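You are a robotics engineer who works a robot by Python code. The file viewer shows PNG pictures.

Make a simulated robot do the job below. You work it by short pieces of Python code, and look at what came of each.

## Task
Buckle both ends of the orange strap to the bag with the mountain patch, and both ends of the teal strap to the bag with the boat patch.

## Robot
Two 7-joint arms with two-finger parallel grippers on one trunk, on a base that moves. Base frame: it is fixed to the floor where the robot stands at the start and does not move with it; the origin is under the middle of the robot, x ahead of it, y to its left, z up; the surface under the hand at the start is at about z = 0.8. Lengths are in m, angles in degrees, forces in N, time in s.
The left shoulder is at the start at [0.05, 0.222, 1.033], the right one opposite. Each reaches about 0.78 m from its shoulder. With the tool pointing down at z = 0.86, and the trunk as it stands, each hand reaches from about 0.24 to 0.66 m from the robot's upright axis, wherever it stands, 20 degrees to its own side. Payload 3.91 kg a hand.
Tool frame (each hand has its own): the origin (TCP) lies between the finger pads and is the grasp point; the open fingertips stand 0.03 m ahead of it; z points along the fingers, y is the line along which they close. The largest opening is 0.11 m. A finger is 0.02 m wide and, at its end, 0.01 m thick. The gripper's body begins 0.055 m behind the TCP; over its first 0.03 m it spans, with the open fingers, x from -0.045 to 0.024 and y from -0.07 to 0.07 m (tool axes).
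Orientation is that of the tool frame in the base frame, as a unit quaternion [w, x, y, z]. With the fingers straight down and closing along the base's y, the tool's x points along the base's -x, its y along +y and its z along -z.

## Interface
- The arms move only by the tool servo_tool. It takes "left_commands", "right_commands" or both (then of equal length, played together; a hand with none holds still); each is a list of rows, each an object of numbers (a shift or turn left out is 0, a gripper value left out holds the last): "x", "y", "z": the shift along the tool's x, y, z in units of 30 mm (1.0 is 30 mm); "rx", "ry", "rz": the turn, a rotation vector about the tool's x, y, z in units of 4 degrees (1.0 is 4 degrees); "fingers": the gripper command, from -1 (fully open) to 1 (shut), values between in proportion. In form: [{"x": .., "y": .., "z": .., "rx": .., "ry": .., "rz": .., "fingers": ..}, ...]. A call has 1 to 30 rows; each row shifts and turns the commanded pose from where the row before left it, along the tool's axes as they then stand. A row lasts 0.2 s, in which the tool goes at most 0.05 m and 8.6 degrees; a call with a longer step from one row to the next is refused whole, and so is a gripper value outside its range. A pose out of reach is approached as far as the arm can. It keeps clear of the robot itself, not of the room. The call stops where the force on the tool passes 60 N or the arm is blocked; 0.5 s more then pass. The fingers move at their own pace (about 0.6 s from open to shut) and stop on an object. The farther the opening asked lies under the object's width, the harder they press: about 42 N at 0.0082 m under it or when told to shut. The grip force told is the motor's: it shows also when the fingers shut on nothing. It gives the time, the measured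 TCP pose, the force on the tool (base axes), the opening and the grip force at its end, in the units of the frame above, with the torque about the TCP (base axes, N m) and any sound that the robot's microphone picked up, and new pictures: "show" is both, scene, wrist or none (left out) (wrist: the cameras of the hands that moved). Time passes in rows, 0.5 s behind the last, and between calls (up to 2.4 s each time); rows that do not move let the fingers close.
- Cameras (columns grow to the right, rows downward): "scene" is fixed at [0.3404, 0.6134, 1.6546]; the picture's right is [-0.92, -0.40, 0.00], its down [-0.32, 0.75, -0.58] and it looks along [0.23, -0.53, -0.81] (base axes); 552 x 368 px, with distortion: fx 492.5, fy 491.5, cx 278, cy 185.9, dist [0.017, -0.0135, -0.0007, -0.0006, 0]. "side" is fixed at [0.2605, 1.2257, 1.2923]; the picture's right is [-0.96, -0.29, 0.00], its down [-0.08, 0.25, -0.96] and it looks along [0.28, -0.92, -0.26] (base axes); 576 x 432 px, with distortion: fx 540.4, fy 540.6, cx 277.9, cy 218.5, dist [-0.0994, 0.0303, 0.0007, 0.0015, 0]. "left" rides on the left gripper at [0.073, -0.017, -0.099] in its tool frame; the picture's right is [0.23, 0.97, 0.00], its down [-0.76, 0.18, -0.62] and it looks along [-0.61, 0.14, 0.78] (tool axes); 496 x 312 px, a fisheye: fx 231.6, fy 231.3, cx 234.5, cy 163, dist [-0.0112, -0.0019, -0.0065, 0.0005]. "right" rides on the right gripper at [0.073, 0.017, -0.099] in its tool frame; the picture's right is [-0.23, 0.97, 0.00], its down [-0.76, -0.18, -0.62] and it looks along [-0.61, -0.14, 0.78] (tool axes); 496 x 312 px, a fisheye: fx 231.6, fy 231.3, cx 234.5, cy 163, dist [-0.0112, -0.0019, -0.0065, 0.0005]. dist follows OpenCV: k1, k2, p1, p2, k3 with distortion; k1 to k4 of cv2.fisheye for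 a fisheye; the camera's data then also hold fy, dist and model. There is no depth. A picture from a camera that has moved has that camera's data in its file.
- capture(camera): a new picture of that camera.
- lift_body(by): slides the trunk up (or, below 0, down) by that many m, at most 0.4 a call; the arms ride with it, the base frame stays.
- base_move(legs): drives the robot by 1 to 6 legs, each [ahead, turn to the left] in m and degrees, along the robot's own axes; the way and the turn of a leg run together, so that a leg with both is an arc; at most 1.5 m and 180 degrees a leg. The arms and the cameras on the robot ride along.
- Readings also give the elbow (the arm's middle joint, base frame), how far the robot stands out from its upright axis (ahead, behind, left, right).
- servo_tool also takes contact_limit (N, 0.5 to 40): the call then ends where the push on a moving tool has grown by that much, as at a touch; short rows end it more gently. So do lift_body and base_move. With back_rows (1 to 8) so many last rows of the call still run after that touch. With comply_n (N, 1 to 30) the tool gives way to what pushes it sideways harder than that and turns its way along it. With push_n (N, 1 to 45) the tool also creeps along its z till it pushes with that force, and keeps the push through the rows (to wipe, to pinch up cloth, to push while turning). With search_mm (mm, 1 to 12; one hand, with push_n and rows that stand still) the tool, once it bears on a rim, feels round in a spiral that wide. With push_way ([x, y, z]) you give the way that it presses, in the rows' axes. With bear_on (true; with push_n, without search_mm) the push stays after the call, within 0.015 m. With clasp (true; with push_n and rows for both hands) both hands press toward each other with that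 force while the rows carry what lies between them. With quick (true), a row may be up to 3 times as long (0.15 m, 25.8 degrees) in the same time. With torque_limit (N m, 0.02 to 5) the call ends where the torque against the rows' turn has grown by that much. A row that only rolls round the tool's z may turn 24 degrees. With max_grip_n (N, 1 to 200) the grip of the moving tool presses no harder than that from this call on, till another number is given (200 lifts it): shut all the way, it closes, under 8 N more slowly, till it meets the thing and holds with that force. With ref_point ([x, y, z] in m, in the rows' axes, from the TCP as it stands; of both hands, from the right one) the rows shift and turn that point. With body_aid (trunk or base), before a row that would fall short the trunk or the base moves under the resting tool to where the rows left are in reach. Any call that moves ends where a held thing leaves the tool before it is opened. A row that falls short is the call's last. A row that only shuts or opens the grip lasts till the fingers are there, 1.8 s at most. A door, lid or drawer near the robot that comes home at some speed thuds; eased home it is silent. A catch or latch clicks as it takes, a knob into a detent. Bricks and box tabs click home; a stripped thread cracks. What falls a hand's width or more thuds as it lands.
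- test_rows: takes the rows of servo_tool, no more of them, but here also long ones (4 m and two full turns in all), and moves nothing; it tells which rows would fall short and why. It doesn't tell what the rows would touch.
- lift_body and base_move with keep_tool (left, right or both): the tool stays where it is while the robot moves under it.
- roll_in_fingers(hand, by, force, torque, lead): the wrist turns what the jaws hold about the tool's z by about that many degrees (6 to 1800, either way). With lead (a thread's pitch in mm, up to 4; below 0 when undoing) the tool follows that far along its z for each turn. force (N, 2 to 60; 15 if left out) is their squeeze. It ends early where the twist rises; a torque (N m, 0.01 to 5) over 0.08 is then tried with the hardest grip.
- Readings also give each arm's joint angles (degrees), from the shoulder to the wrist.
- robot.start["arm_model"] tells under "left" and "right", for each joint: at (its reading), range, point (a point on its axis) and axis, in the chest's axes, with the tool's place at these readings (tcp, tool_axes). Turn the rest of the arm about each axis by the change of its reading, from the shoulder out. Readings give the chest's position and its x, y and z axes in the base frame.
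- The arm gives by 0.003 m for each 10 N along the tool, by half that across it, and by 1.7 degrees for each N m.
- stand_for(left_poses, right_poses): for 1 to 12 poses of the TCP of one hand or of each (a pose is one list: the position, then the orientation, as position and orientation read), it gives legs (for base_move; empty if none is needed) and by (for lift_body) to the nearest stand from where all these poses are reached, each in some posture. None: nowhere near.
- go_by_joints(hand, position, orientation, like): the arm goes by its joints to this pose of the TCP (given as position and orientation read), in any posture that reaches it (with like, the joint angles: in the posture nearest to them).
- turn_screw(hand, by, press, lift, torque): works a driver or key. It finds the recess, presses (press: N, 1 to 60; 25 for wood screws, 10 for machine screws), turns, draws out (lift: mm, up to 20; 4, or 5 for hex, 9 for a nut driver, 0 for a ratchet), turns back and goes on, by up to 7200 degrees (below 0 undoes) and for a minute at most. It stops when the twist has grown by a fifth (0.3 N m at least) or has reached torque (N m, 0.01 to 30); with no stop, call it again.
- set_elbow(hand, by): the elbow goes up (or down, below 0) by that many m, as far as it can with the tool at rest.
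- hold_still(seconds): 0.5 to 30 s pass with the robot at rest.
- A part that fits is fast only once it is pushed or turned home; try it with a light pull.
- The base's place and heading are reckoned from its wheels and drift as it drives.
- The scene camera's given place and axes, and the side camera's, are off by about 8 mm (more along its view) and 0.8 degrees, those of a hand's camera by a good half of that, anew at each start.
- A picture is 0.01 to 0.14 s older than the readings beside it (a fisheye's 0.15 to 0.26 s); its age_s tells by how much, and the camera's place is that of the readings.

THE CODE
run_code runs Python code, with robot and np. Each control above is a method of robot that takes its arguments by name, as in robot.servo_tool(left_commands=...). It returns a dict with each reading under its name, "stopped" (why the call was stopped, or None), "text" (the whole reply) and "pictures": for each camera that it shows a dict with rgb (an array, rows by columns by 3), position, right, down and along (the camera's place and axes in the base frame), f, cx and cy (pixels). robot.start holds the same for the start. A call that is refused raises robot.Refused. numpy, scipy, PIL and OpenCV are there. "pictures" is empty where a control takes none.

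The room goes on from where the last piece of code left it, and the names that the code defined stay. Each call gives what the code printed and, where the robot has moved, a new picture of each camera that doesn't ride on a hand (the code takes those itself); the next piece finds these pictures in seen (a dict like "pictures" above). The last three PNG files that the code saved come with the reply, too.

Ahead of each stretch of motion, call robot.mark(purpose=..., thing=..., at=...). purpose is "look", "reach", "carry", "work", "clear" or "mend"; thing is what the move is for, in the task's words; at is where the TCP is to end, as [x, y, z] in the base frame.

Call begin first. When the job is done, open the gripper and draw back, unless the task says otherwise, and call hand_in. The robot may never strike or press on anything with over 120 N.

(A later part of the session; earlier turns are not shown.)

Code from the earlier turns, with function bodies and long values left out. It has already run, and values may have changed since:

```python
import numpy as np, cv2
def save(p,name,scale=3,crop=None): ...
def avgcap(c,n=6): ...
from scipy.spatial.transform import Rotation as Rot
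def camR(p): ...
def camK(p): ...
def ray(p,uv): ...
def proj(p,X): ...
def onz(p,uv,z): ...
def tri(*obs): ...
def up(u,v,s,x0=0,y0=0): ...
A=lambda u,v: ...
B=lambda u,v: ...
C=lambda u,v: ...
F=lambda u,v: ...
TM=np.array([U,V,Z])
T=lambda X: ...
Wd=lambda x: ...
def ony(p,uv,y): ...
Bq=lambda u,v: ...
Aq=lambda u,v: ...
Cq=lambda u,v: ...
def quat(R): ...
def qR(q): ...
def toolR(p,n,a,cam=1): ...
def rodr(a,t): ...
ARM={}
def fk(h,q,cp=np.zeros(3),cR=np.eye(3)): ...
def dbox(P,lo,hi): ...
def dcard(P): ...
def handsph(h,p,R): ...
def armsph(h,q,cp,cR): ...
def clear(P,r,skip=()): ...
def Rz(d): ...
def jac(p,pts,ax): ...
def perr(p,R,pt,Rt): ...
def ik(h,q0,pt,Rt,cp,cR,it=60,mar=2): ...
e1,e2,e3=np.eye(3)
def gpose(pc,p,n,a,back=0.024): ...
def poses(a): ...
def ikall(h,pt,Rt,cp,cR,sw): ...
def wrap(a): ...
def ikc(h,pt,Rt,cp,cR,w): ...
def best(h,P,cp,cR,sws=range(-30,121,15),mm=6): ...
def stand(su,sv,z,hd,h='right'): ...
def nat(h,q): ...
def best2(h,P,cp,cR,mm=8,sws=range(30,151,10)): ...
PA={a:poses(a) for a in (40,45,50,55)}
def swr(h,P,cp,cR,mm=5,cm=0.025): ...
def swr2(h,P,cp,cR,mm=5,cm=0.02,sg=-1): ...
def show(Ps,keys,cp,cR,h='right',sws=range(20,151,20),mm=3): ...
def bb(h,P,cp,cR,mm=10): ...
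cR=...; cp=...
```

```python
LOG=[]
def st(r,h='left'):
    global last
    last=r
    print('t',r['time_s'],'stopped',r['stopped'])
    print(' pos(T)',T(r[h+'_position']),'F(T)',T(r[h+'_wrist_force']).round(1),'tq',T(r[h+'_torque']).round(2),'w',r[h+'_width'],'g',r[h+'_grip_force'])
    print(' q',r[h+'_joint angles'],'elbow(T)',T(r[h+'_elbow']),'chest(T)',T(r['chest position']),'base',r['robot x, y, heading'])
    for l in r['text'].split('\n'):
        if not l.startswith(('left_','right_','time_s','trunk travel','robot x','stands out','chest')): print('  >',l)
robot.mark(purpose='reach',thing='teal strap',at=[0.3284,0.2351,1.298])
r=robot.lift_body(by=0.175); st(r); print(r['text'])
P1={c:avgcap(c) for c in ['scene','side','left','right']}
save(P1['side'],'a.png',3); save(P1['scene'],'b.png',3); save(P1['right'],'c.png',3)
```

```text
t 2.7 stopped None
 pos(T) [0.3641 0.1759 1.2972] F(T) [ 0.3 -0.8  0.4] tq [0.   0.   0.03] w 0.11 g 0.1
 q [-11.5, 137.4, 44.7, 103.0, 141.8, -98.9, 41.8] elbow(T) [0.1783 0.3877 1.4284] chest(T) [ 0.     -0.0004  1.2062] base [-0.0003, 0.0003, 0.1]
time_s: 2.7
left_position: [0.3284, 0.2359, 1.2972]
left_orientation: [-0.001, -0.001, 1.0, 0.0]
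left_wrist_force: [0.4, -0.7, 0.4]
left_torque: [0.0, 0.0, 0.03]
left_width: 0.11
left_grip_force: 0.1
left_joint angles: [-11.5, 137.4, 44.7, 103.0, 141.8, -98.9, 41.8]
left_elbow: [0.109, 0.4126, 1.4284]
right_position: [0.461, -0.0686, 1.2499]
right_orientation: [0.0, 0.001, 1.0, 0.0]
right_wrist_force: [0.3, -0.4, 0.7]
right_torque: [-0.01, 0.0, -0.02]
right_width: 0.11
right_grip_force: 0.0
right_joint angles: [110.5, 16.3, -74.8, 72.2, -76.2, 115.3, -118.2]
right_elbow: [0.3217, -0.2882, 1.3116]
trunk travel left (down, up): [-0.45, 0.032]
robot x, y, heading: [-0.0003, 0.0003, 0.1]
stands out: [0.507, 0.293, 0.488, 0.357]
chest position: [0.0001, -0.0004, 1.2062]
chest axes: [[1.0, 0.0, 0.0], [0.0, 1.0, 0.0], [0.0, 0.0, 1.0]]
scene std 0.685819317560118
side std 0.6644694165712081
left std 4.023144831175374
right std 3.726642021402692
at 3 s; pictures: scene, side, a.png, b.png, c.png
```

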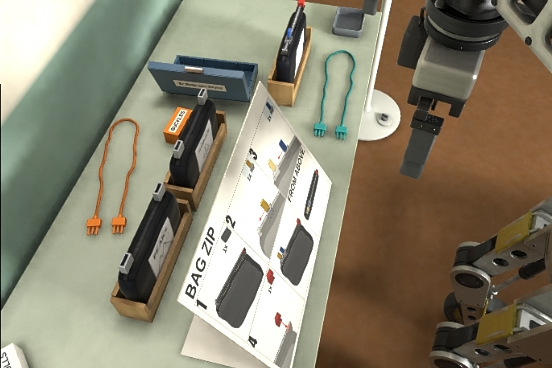

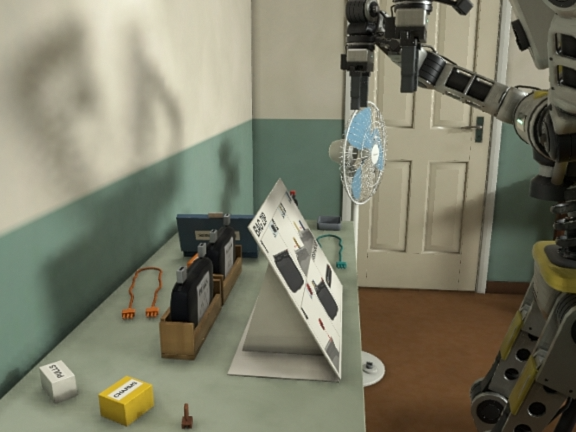

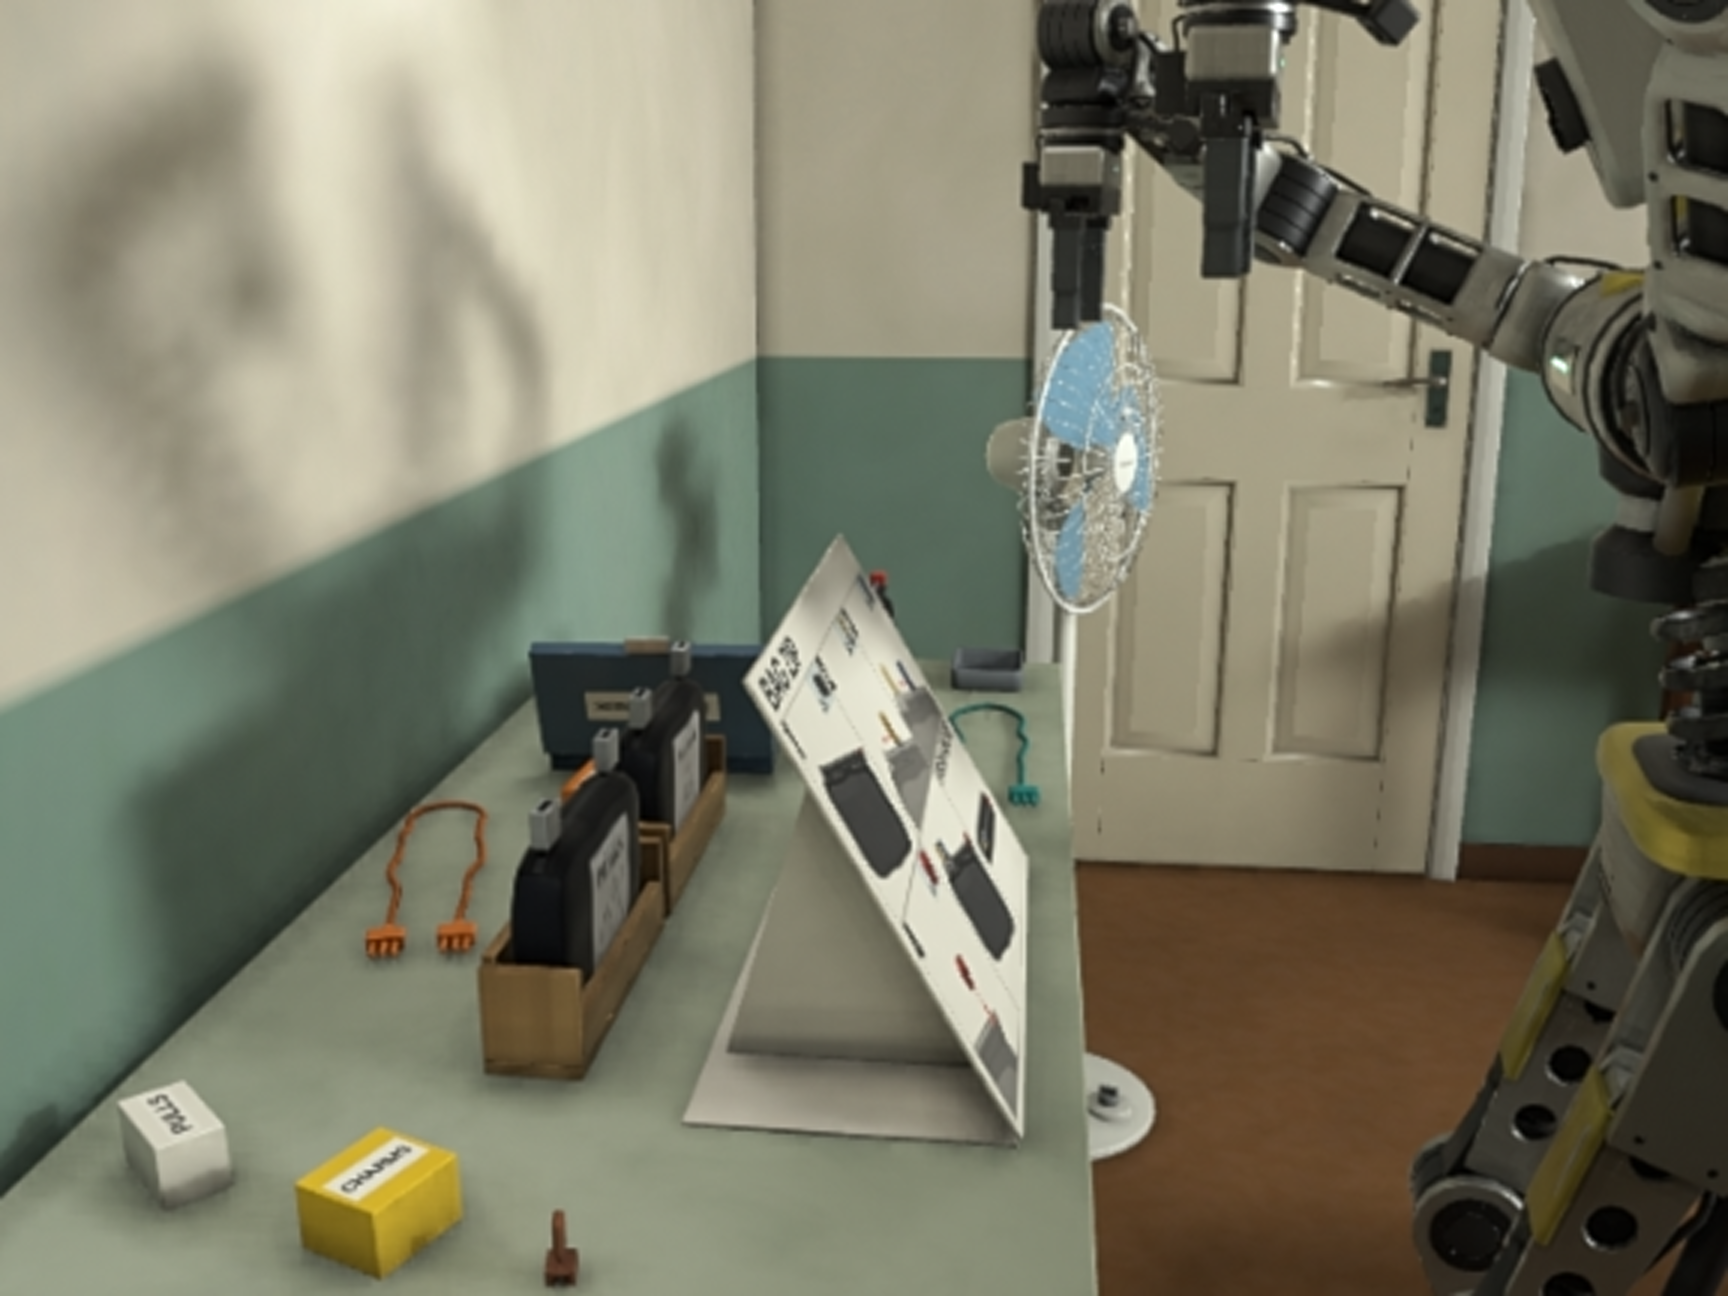

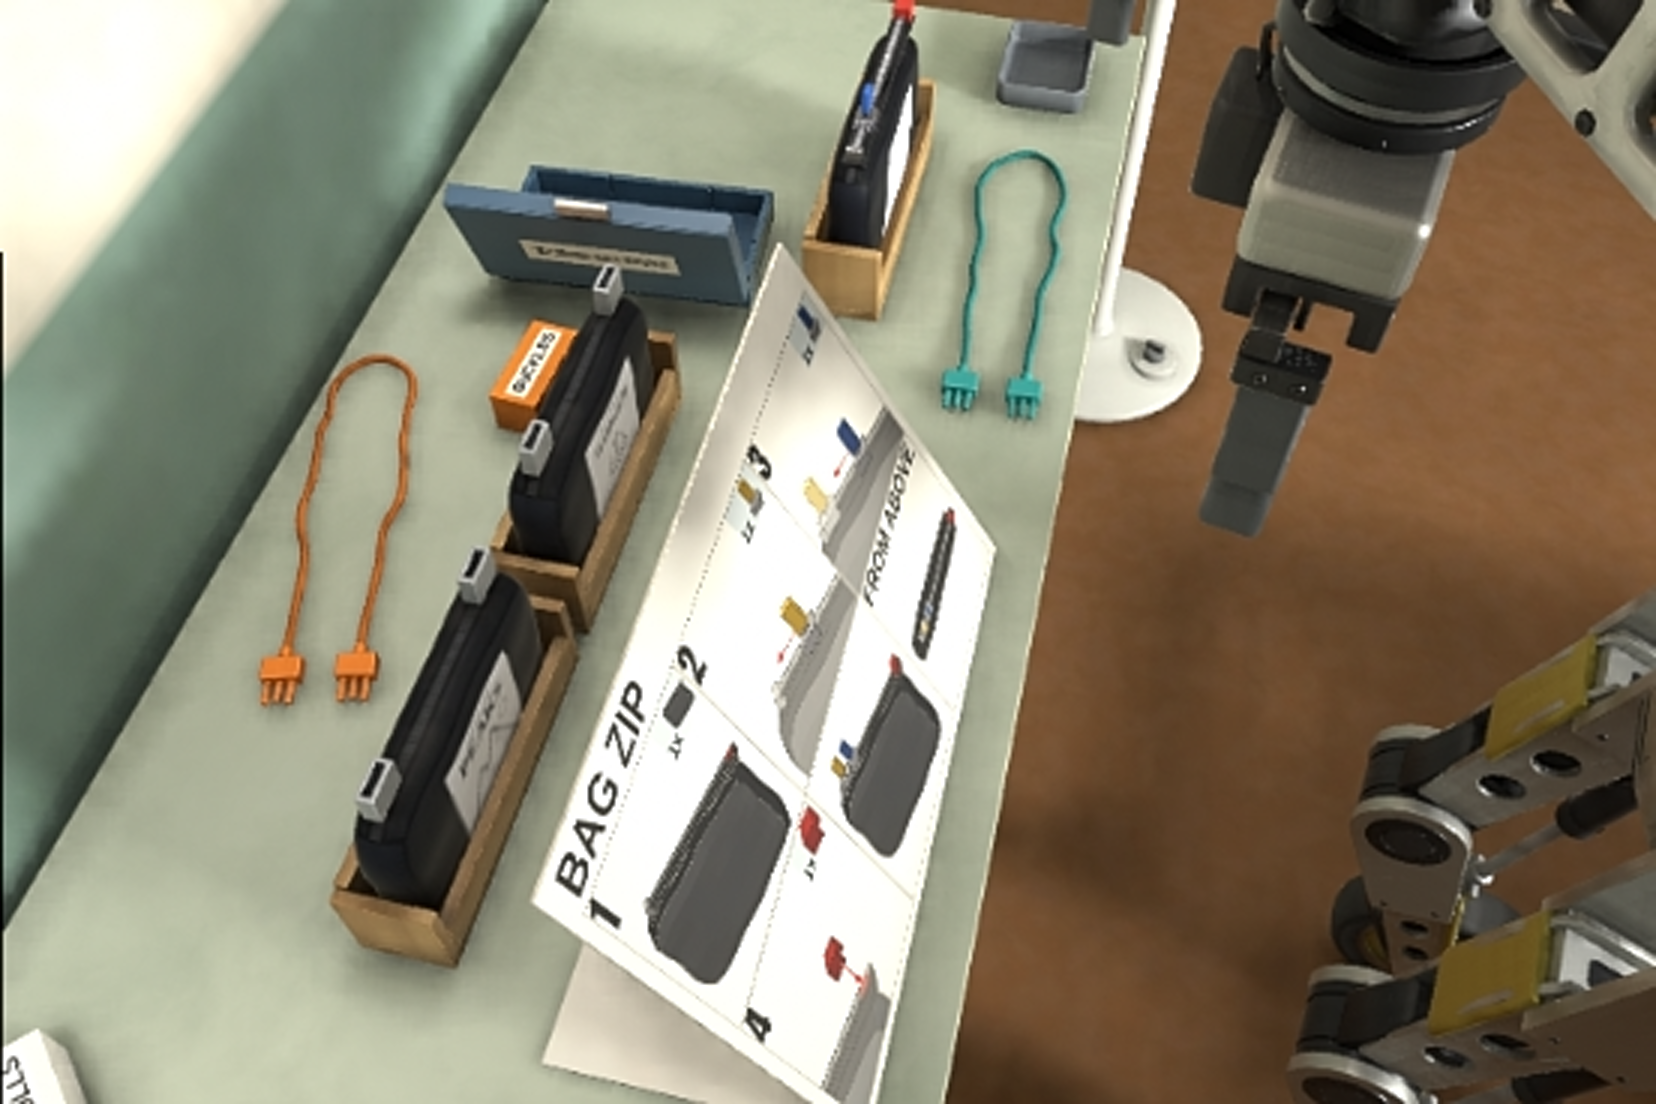

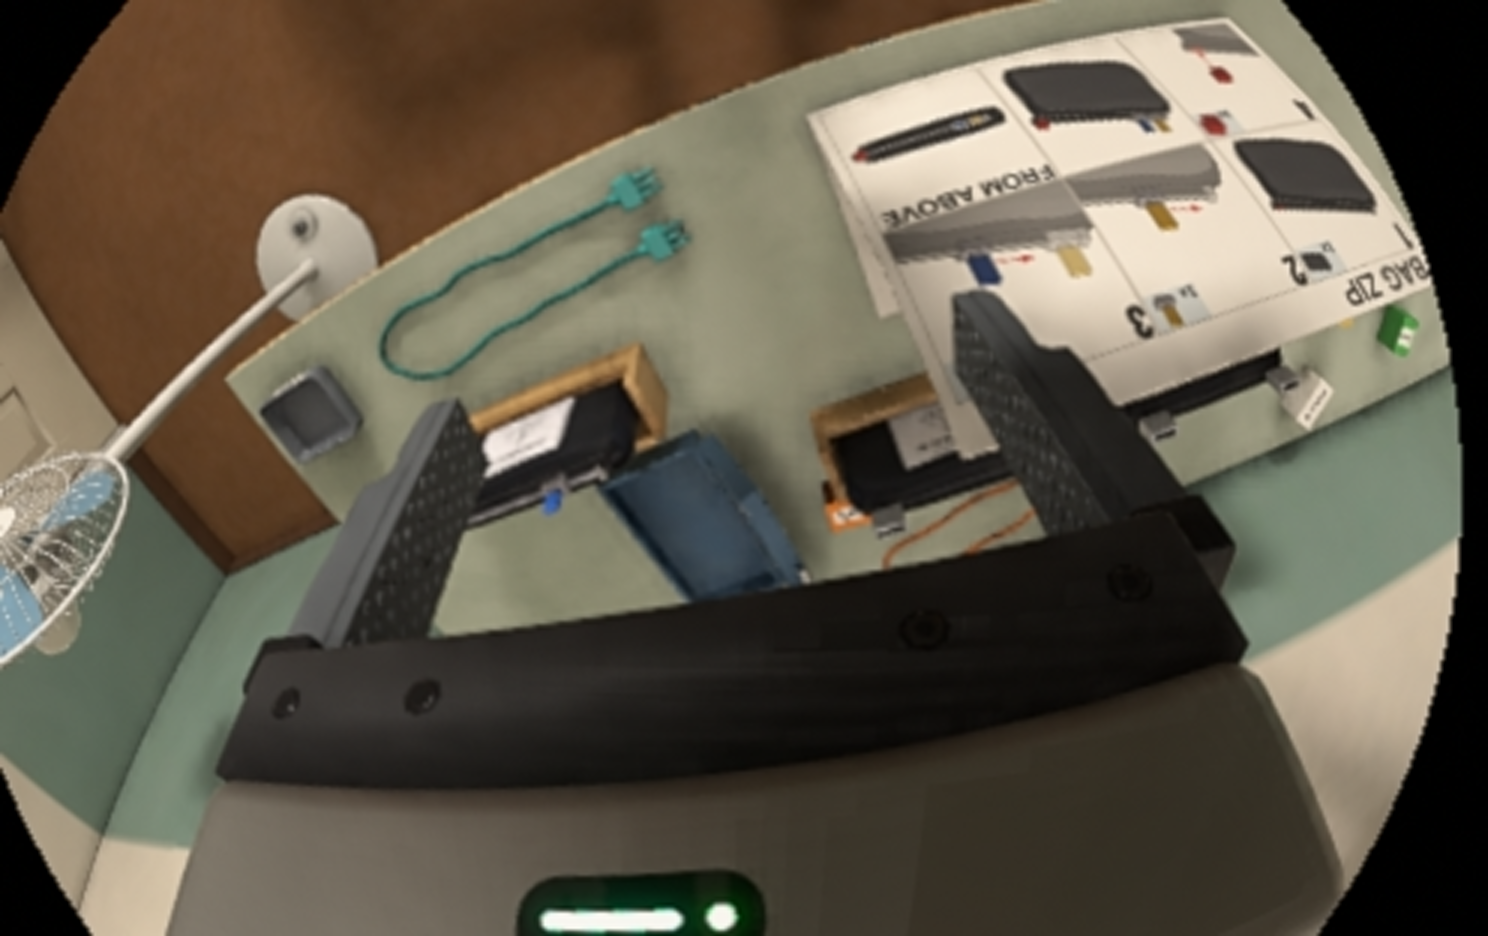

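```python
S1,D1=P1['scene'],P1['side']
print(tri((D1,F(1610,1095)),(S1,F(1540,1005))),tri((D1,F(1545,1245)),(S1,F(1432,1033))))
print(tri((D1,F(1470,1232)),(S1,F(1405,838))))
for uv in [(1600,745),(1610,1095),(1660,950),(1700,870),(1590,560),(1625,1060)]: print(uv,[ony(D1,F(*uv),y) for y in (0,0.1,0.17)])
HD=-52; CP=np.array([0.243,-0.14,1.206]); CR=Rz(HD)
p,R=PA[50]['Tf']
for dz in (0.15,0.22,0.3):
    ph=p+[0,-0.02,dz]
    pl=CR.T@(ph-CP); Rl=CR.T@R
    print(dz,pl)
    for w in (50,65,80):
        for q,m in ikc('left',pl,Rl,np.zeros(3),np.eye(3),w):
            if q[5]>0: print('  ',w,q.round(0),round(m),fk('left',q)[2][3])
q0=np.array(last['left_joint angles']); 
pl=CR.T@(p+[0,-0.02,0.22]-CP)
q1=[q for q,m in ikc('left',pl,Rl,np.zeros(3),np.eye(3),70) if q[5]>0][0]
for s in np.linspace(0,1,11):
    pp,RR,pts,_=fk('left',q0+(q1-q0)*s,[0,0,1.206]); print(round(s,1),pp,pts[3],pts[5])
```

```text
(array([0.041 , 0.1392, 0.7111]), [np.float64(8.8), np.float64(8.8)]) (array([0.0666, 0.1231, 0.5745]), [np.float64(10.5), np.float64(10.5)])
(array([ 0.0853, -0.1138,  0.4234]), [np.float64(8.8), np.float64(8.8)])
(1600, 745) [array([ 0.0468, -0.    ,  0.9223]), array([0.0642, 0.1   , 0.9525]), array([0.0764, 0.17  , 0.9736])]
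(1610, 1095) [array([0.0033, 0.    , 0.639 ]), array([0.0243, 0.1   , 0.6923]), array([0.0389, 0.17  , 0.7296])]
(1660, 950) [array([-0.0159,  0.    ,  0.7653]), array([0.0067, 0.1   , 0.8083]), array([0.0225, 0.17  , 0.8384])]
(1700, 870) [array([-0.0348,  0.    ,  0.8324]), array([-0.0108,  0.1   ,  0.8699]), array([0.0061, 0.17  , 0.8962])]
(1590, 560) [array([0.0694, 0.    , 1.0595]), array([0.085 , 0.1   , 1.0785]), array([0.0959, 0.17  , 1.0918])]
(1625, 1060) [array([-0.0035,  0.    ,  0.6705]), array([0.018 , 0.1   , 0.7213]), array([0.0331, 0.17  , 0.7568])]
0.15 [ 0.2984  0.1247 -0.2566]
   50 [ 103.    7. -133.   94.  -48.   91. -152.] 14 [0.3428 0.2433 0.0527]
   65 [  94.   13. -121.   94.  -57.  100. -145.] 15 [0.3434 0.2745 0.0109]
   80 [  84.   18. -108.   94.  -66.  110. -140.] 5 [ 0.3368  0.2956 -0.0363]
0.22 [ 0.2984  0.1247 -0.1866]
   50 [ 112.   10. -129.   98.  -42.   97. -151.] 18 [0.3291 0.2577 0.0989]
   65 [ 102.   16. -117.   98.  -50.  106. -143.] 9 [0.3362 0.287  0.0537]
   80 [  91.   20. -104.   98.  -58.  115. -136.] 0 [0.3365 0.3052 0.0025]
0.3 [ 0.2984  0.1247 -0.1066]
   50 [ 121.   13. -125.  100.  -36.  106. -151.] 9 [0.307  0.2712 0.1433]
   65 [ 111.   18. -112.  100.  -42.  113. -142.] 2 [0.3221 0.2966 0.097 ]
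0.0 [0.3284 0.235  1.2972] [0.1095 0.4133 1.4272] [0.3285 0.235  1.4872]
0.1 [0.4086 0.3332 1.3046] [0.069  0.4591 1.3862] [0.3194 0.3441 1.472 ]
0.2 [0.462  0.4308 1.3073] [0.0467 0.4934 1.33  ] [0.3121 0.4303 1.4241]
0.3 [0.5011 0.4854 1.296 ] [0.0472 0.5141 1.2675] [0.3203 0.4792 1.354 ]
0.4 [0.5377 0.4694 1.28  ] [0.0709 0.5197 1.2086] [0.3482 0.4831 1.2798]
0.5 [0.5602 0.3774 1.2693] [0.1142 0.5103 1.1629] [0.3892 0.4428 1.2187]
0.6 [0.5389 0.2332 1.258 ] [0.1696 0.4866 1.1373] [0.4289 0.3673 1.1805]
0.7 [0.458  0.0915 1.2229] [0.2282 0.4506 1.1349] [0.453  0.2719 1.1637]
0.8 [0.3491 0.0167 1.1475] [0.2804 0.4047 1.1552] [0.4545 0.1744 1.1585]
0.9 [0.2813 0.0396 1.0574] [0.3185 0.3516 1.1935] [0.4369 0.0915 1.1532]
1.0 [0.2984 0.1247 1.0194] [0.337  0.2943 1.2431] [0.4131 0.0351 1.1415]
at 3 s; pictures: none, as the robot has not moved
```

```python
from scipy.spatial.transform import Slerp
def cur(h='left',r=None):
    r=r or last
    return T(r[h+'_position']),TM@qR(r[h+'_orientation'])
def dense(wps,blend=0.04,N=400):
    # polyline in (pos,rot), corners rounded by smoothing
    ps=np.array([w[0] for w in wps]); Rs=Rot.from_matrix([w[1] for w in wps])
    seg=[max(np.linalg.norm(ps[i+1]-ps[i]),(Rs[i].inv()*Rs[i+1]).magnitude()*0.30,1e-6) for i in range(len(wps)-1)]
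    s=np.r_[0,np.cumsum(seg)]; ss=np.linspace(0,s[-1],N)
    P=np.array([np.interp(ss,s,ps[:,k]) for k in range(3)]).T; Q=Slerp(s,Rs)(np.clip(ss,0,s[-1])).as_quat()
    for i in range(1,N):
        if Q[i]@Q[i-1]<0: Q[i]*=-1
    if len(wps)>2 and blend>0:
        k=int(blend/(s[-1]/N)); P2=P.copy();Q2=Q.copy()
        for i in range(N):
            kk=min(k,i,N-1-i); P2[i]=P[i-kk:i+kk+1].mean(0); Q2[i]=Q[i-kk:i+kk+1].mean(0)
        P,Q=P2,Q2
    return P,Rot.from_quat(Q)
def plan(wps,step=0.035,rstep=7.0,blend=0.04,ease=True):
    P,Q=dense(wps,blend)
    d=np.maximum(np.linalg.norm(np.diff(P,axis=0),axis=1)/step,np.degrees((Q[:-1].inv()*Q[1:]).magnitude())/rstep)
    s=np.r_[0,np.cumsum(d+1e-9)]; n=max(1,int(np.ceil(s[-1]-1e-6)))
    w=np.ones(n)
    if ease and n>=3: w=np.r_[0.5,np.ones(n-1),0.5]
    tt=np.cumsum(w)/w.sum()*s[-1]; tt[-1]=s[-1]
    sl=Slerp(s,Q)
    return [(np.array([np.interp(t,s,P[:,k]) for k in range(3)]),sl(min(t,s[-1])).as_matrix()) for t in tt]
def rows(start,path,fing=None):
    out=[];p,R=start
    for i,(p2,R2) in enumerate(path):
        d=R.T@(p2-p)/0.03; rv=np.degrees(Rot.from_matrix(R.T@R2).as_rotvec())/4
        row=dict(x=float(d[0]),y=float(d[1]),z=float(d[2]),rx=float(rv[0]),ry=float(rv[1]),rz=float(rv[2]))
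        if fing is not None: row['fingers']=float(fing)
        out.append(row); p,R=p2,R2
    return out
def mark(purpose,thing,pT): robot.mark(purpose=purpose,thing=thing,at=[round(float(x),4) for x in Wd(pT)])
s0=cur('right'); tgt=(T([0.31,-0.32,1.12]),s0[1])
rw=rows(s0,plan([s0,tgt],step=0.045))
print(robot.test_rows(right_commands=rw)['text'])
Rh=toolR(e2,e3,30); ph=PA[50]['Tf'][0]+[0,-0.01,0.29]
pl=CR.T@(ph-CP); Rl=CR.T@Rh
for w in (40,50,65,80):
    for q,m in ikc('left',pl,Rl,np.zeros(3),np.eye(3),w):
        if q[5]>0: print('  ',w,q.round(0),round(m),fk('left',q)[2][3])
print(pl)
```

```text
every row is in reach
   40 [ 137.   16. -133.  114.  -37.   82. -156.] 14 [0.2575 0.2905 0.2031]
   50 [ 130.   21. -125.  114.  -43.   87. -150.] 22 [0.2734 0.315  0.1745]
   65 [ 118.   27. -112.  114.  -50.   97. -141.] 18 [0.2939 0.3417 0.1233]
   80 [ 105.   30.  -97.  114.  -57.  107. -133.] 8 [0.309  0.3549 0.0655]
[ 0.2905  0.1309 -0.1166]
at 3 s; pictures: scene, side
```

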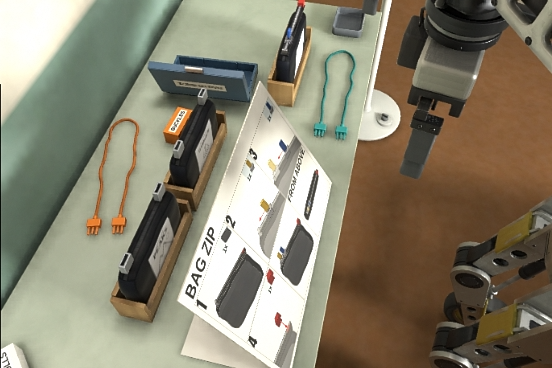

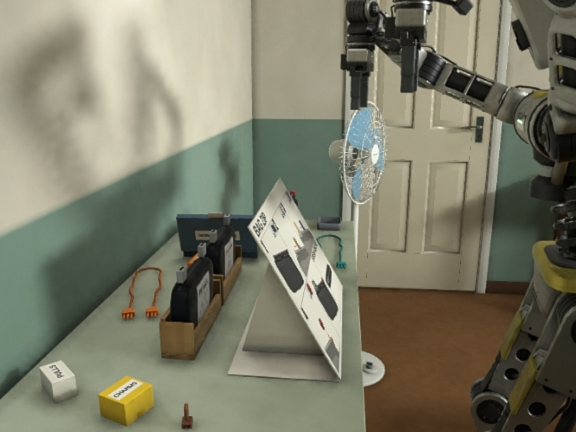

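```python
mark('clear','idle right hand, out of the way to the teal strap',tgt[0])
r=robot.servo_tool(right_commands=rw); st(r,'right')
pW=pl+np.array([0,0,1.206])
robot.mark(purpose='reach',thing='teal strap',at=[float(x) for x in pW])
try:
    r=robot.go_by_joints(hand='left',position=[float(x) for x in pW],orientation=quat(Rl),like=[124,24,-119,114,-46,91,-146]); st(r); print(r['text'])
except robot.Refused as e: print('REF',e)
```

```text
t 5.0 stopped None
 pos(T) [ 0.2495 -0.3664  1.1174] F(T) [0.1 0.2 0.3] tq [-0.02 -0.01 -0.02] w 0.11 g 0.0
 q [110.6, 81.4, -89.2, 127.7, -74.2, 104.6, -131.6] elbow(T) [ 0.0193 -0.5255  1.2308] chest(T) [-0.0003 -0.001   1.2082] base [-0.0003, 0.0003, 0.1]
  > right joints allow a turn about the tool's z of: [300.0, -40.0]
REF it found no way there; nothing moved
at 5 s; pictures: scene, side
```

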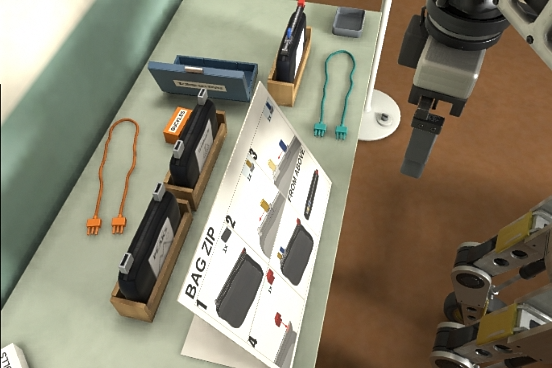

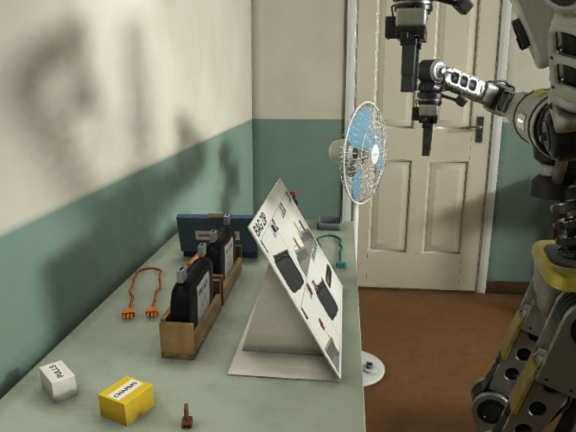

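```python
from scipy.optimize import minimize
q0=np.array(last['left_joint angles']); 
q1=[q for q,m in ikc('left',pl,Rl,np.zeros(3),np.eye(3),55) if q[5]>0][0]; print(q1)
c0=np.array([0,0,1.208])
def segdev(qa,qb,n=11):
    P=[];Wp=[]
    for s in np.linspace(0,1,n):
        p,R,pts,_=fk('left',qa+(qb-qa)*s,c0); P.append(p); Wp.append(pts[5])
    P=np.array(P); a,b=P[0],P[-1]; t=np.clip((P-a)@(b-a)/((b-a)@(b-a)+1e-9),0,1)
    return np.linalg.norm(P-(a+t[:,None]*(b-a)),axis=1).max(),min(a[2],b[2])-P[:,2].min(),np.linalg.norm(np.diff(P,axis=0),axis=1).sum(),P,np.array(Wp)
def cost(qm):
    c=0
    for qa,qb in((q0,qm),(qm,q1)):
        d,sk,L,P,Wp=segdev(qa,qb); c+=L+20*max(0,d-0.13)+20*max(0,sk-0.02)+np.linalg.norm(qb-qa)*0.003+10*max(0,P[:,0].max()-0.5)+10*max(0,0.25-P[:,0].min())+10*max(0,0.26-Wp[:,0].min())+10*max(0,1.09-P[:,2].min())
    lo,hi=ARM['left']['rng'].T
    return c+np.maximum(0,lo+10-qm).sum()+np.maximum(0,qm-hi+10).sum()
bs=[]
for s in (0.35,0.5,0.65):
    x0=q0+(q1-q0)*s
    o=minimize(cost,x0,method='Powell',options=dict(maxfev=900,xtol=0.5)); bs.append((o.fun,o.x)); print(o.fun,o.x.round(0))
qm=min(bs,key=lambda b:b[0])[1]
for qa,qb in((q0,qm),(qm,q1)):
    d,sk,L,P,Wp=segdev(qa,qb); print(d,sk,L); print(np.c_[P,Wp][::2])
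print('direct',segdev(q0,q1)[:3])
```

```text
[ 126.5534   23.5263 -120.8566  114.0157  -45.3106   90.3024 -146.4585]
2.1297147108668817 [ 28. 124. -15. 129.  -7.   6. -51.]
2.317340931633402 [ 65. 108. -55. 118. -14.   0. -69.]
2.722747906627652 [104.  42. -74. 120. 106. -19. -56.]
0.13000010641454254 0.0026441658630822484 0.38364645918486373
[[0.3285 0.2348 1.2977 0.3284 0.235  1.4877]
 [0.416  0.3085 1.3066 0.3188 0.269  1.465 ]
 [0.4665 0.3593 1.3538 0.3065 0.3022 1.4387]
 [0.4791 0.3584 1.3909 0.2919 0.3314 1.4086]
 [0.4626 0.3181 1.3776 0.2761 0.354  1.3753]
 [0.4232 0.277  1.3063 0.26   0.3683 1.34  ]]
0.08718244973121518 0.0 0.42749708446544643
[[0.4232 0.277  1.3063 0.26   0.3683 1.34  ]
 [0.408  0.2607 1.2634 0.2804 0.3995 1.2868]
 [0.3827 0.1724 1.2216 0.3326 0.3536 1.2493]
 [0.3269 0.084  1.1759 0.3734 0.2539 1.2472]
 [0.2788 0.0662 1.1154 0.3776 0.1457 1.2568]
 [0.2905 0.1309 1.0914 0.3654 0.0724 1.2559]]
direct (np.float64(0.2728367536429396), np.float64(0.0), np.float64(1.089634872866171))
at 5 s; pictures: none, as the robot has not moved
```

```python
pm,Rm,_,_=fk('left',qm,c0)
robot.mark(purpose='reach',thing='teal strap',at=[float(x) for x in pW])
try:
    r=robot.go_by_joints(hand='left',position=[float(x) for x in pm],orientation=quat(Rm),like=[float(x) for x in qm]); st(r)
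    r=robot.go_by_joints(hand='left',position=[float(x) for x in pW],orientation=quat(Rl),like=[float(x) for x in q1]); st(r); print(r['text'])
except robot.Refused as e: print('REF',e)
P2={c:avgcap(c) for c in ['left']}
save(P2['left'],'a.png',3)
```

```text
t 8.9 stopped None
 pos(T) [0.4634 0.201  1.3062] F(T) [-0.8  0.2  0.2] tq [-0.   -0.01 -0.01] w 0.11 g 0.1
 q [27.6, 124.4, -15.2, 129.2, -2.2, 6.0, -56.3] elbow(T) [0.0751 0.4649 1.3628] chest(T) [-0.0003 -0.0013  1.2084] base [-0.0003, 0.0003, 0.1]
t 12.6 stopped None
 pos(T) [0.3093 0.0789 1.09  ] F(T) [ 0.7 -0.8 -0.1] tq [ 0.02  0.02 -0.05] w 0.11 g 0.1
 q [124.6, 24.3, -119.0, 114.0, -46.8, 91.5, -145.1] elbow(T) [0.3371 0.2743 1.3586] chest(T) [-0.0004 -0.001   1.2078] base [-0.0003, 0.0003, 0.1]
time_s: 12.6
left_position: [0.2911, 0.1309, 1.09]
left_orientation: [-0.244, 0.315, 0.913, 0.086]
left_wrist_force: [0.8, -0.7, -0.1]
left_torque: [0.02, 0.02, -0.05]
left_width: 0.11
left_grip_force: 0.1
left_joint angles: [124.6, 24.3, -119.0, 114.0, -46.8, 91.5, -145.1]
left_elbow: [0.2849, 0.3282, 1.3586]
right_position: [0.3087, -0.3191, 1.1198]
right_orientation: [0.0, 0.001, 1.0, 0.0]
right_wrist_force: [-0.4, -0.1, 0.2]
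right_torque: [0.0, 0.01, 0.03]
right_width: 0.11
right_grip_force: 0.1
right_joint angles: [111.9, 81.2, -90.4, 127.6, -74.1, 104.6, -131.5]
right_elbow: [0.1098, -0.5124, 1.2324]
trunk travel left (down, up): [-0.45, 0.032]
robot x, y, heading: [-0.0003, 0.0003, 0.1]
stands out: [0.416, 0.293, 0.395, 0.576]
chest position: [-0.0002, -0.001, 1.2078]
chest axes: [[1.0, 0.0, 0.0001], [0.0, 1.0, 0.0], [-0.0001, 0.0, 1.0]]
left std 2.94867732182804
at 13 s; pictures: scene, side, a.png
```

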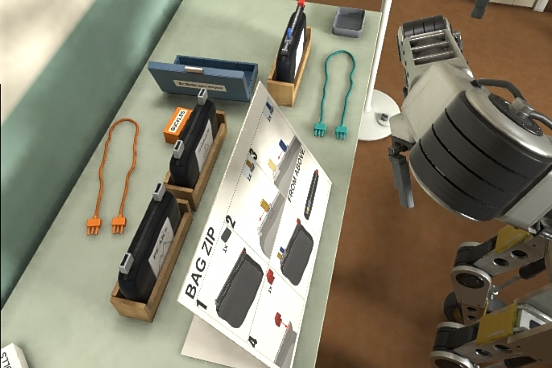

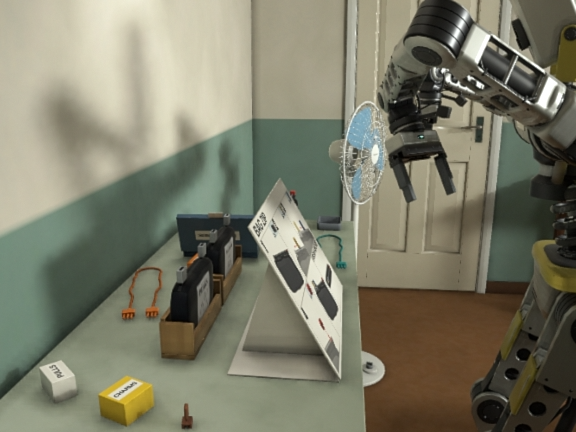

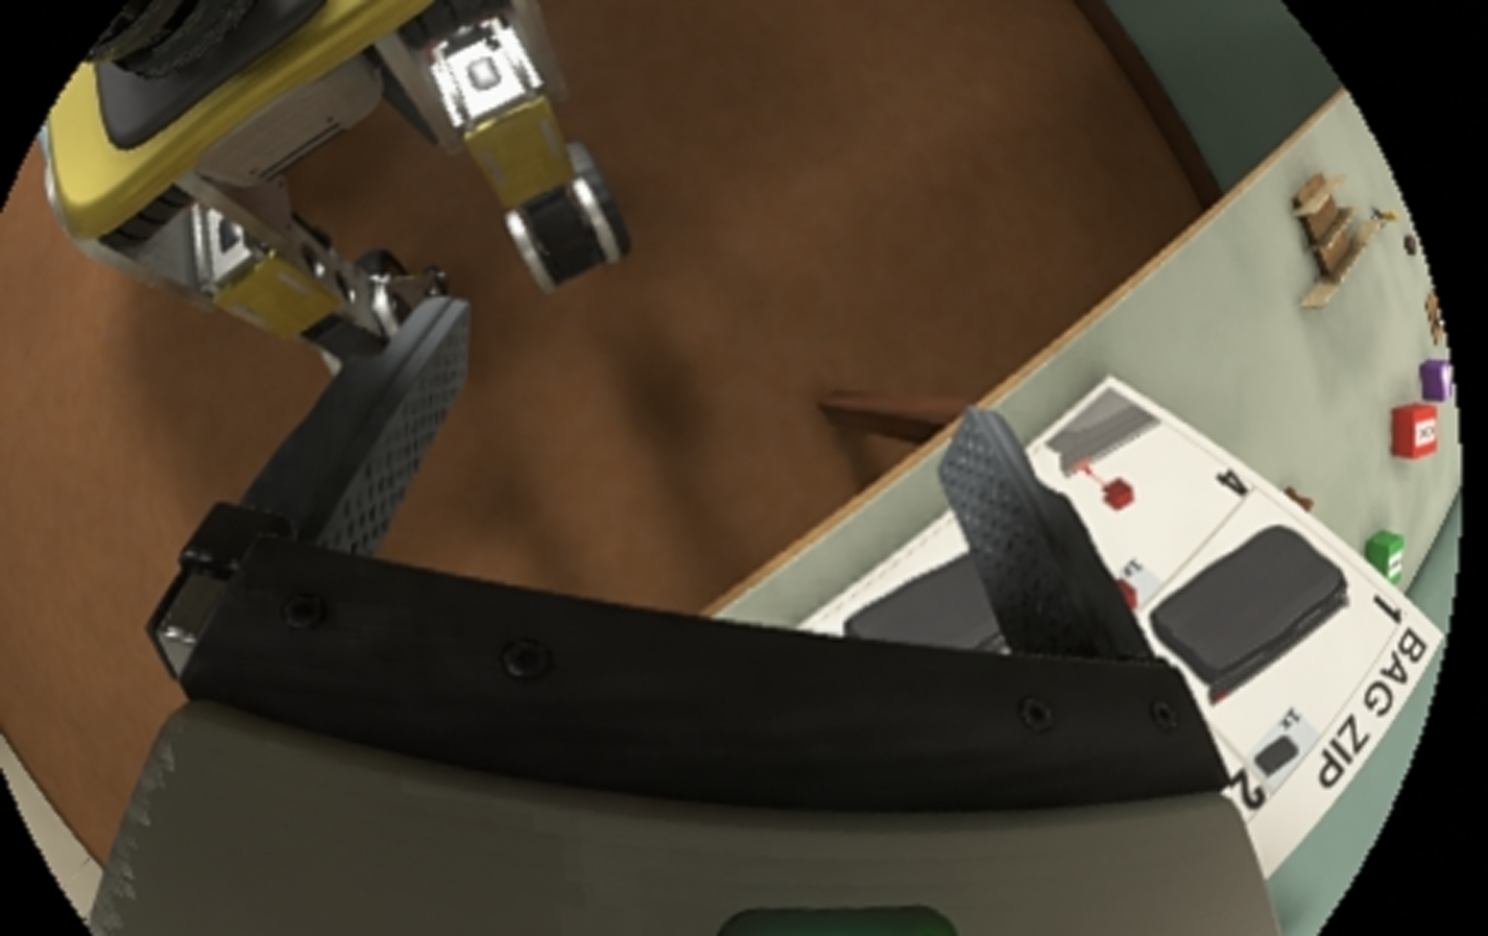

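```python
L2=P2['left']
for uv in [(565,60),(540,5),(548,97),(465,125),(630,245),(50,170),(90,240),(130,285),(215,305)]: print(uv,[onz(L2,F(*uv),z) for z in (0.45,0.7,0.8,0.9)])
mark('reach','teal strap',ph)
r=robot.base_move(legs=[[0.072,0],[0.16,-42.2]]); st(r)
P3={c:avgcap(c) for c in ['left','side']}
save(P3['left'],'a.png',3); save(P3['side'],'b.png',3)
```

```text
(565, 60) [array([-0.1025,  0.2319,  0.45  ]), array([0.019 , 0.1968, 0.7   ]), array([0.0676, 0.1828, 0.8   ]), array([0.1162, 0.1687, 0.9   ])]
(540, 5) [array([-0.1912,  0.2378,  0.45  ]), array([-0.0405,  0.2008,  0.7   ]), array([0.0197, 0.186 , 0.8   ]), array([0.08  , 0.1711, 0.9   ])]
(548, 97) [array([-0.0663,  0.1945,  0.45  ]), array([0.0433, 0.1717, 0.7   ]), array([0.0872, 0.1626, 0.8   ]), array([0.131 , 0.1534, 0.9   ])]
(465, 125) [array([-0.0824,  0.0963,  0.45  ]), array([0.0325, 0.1057, 0.7   ]), array([0.0785, 0.1095, 0.8   ]), array([0.1244, 0.1133, 0.9   ])]
(630, 245) [array([0.1395, 0.1988, 0.45  ]), array([0.1815, 0.1746, 0.7   ]), array([0.1983, 0.1649, 0.8   ]), array([0.2151, 0.1552, 0.9   ])]
(50, 170) [array([-0.4646, -0.497 ,  0.45  ]), array([-0.2242, -0.2927,  0.7   ]), array([-0.128, -0.211,  0.8  ]), array([-0.0318, -0.1293,  0.9   ])]
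(90, 240) [array([-0.2854, -0.4433,  0.45  ]), array([-0.1038, -0.2567,  0.7   ]), array([-0.0312, -0.1821,  0.8   ]), array([ 0.0414, -0.1074,  0.9   ])]
(130, 285) [array([-0.1731, -0.3946,  0.45  ]), array([-0.0284, -0.224 ,  0.7   ]), array([ 0.0294, -0.1557,  0.8   ]), array([ 0.0873, -0.0875,  0.9   ])]
(215, 305) [array([-0.0626, -0.2772,  0.45  ]), array([ 0.0458, -0.1452,  0.7   ]), array([ 0.0892, -0.0923,  0.8   ]), array([ 0.1325, -0.0395,  0.9   ])]
t 15.7 stopped None
 pos(T) [ 0.4866 -0.247   1.089 ] F(T) [0.4 0.4 0. ] tq [-0.01 -0.04 -0.03] w 0.11 g 0.0
 q [124.5, 24.3, -118.9, 114.1, -46.8, 91.6, -145.0] elbow(T) [ 0.6422 -0.121   1.3566] chest(T) [ 0.2075 -0.095   1.208 ] base [0.2218, -0.0581, -42.8]
left std 5.576581143899921
side std 0.6640790632372365
at 16 s; pictures: scene, side, a.png, b.png
```

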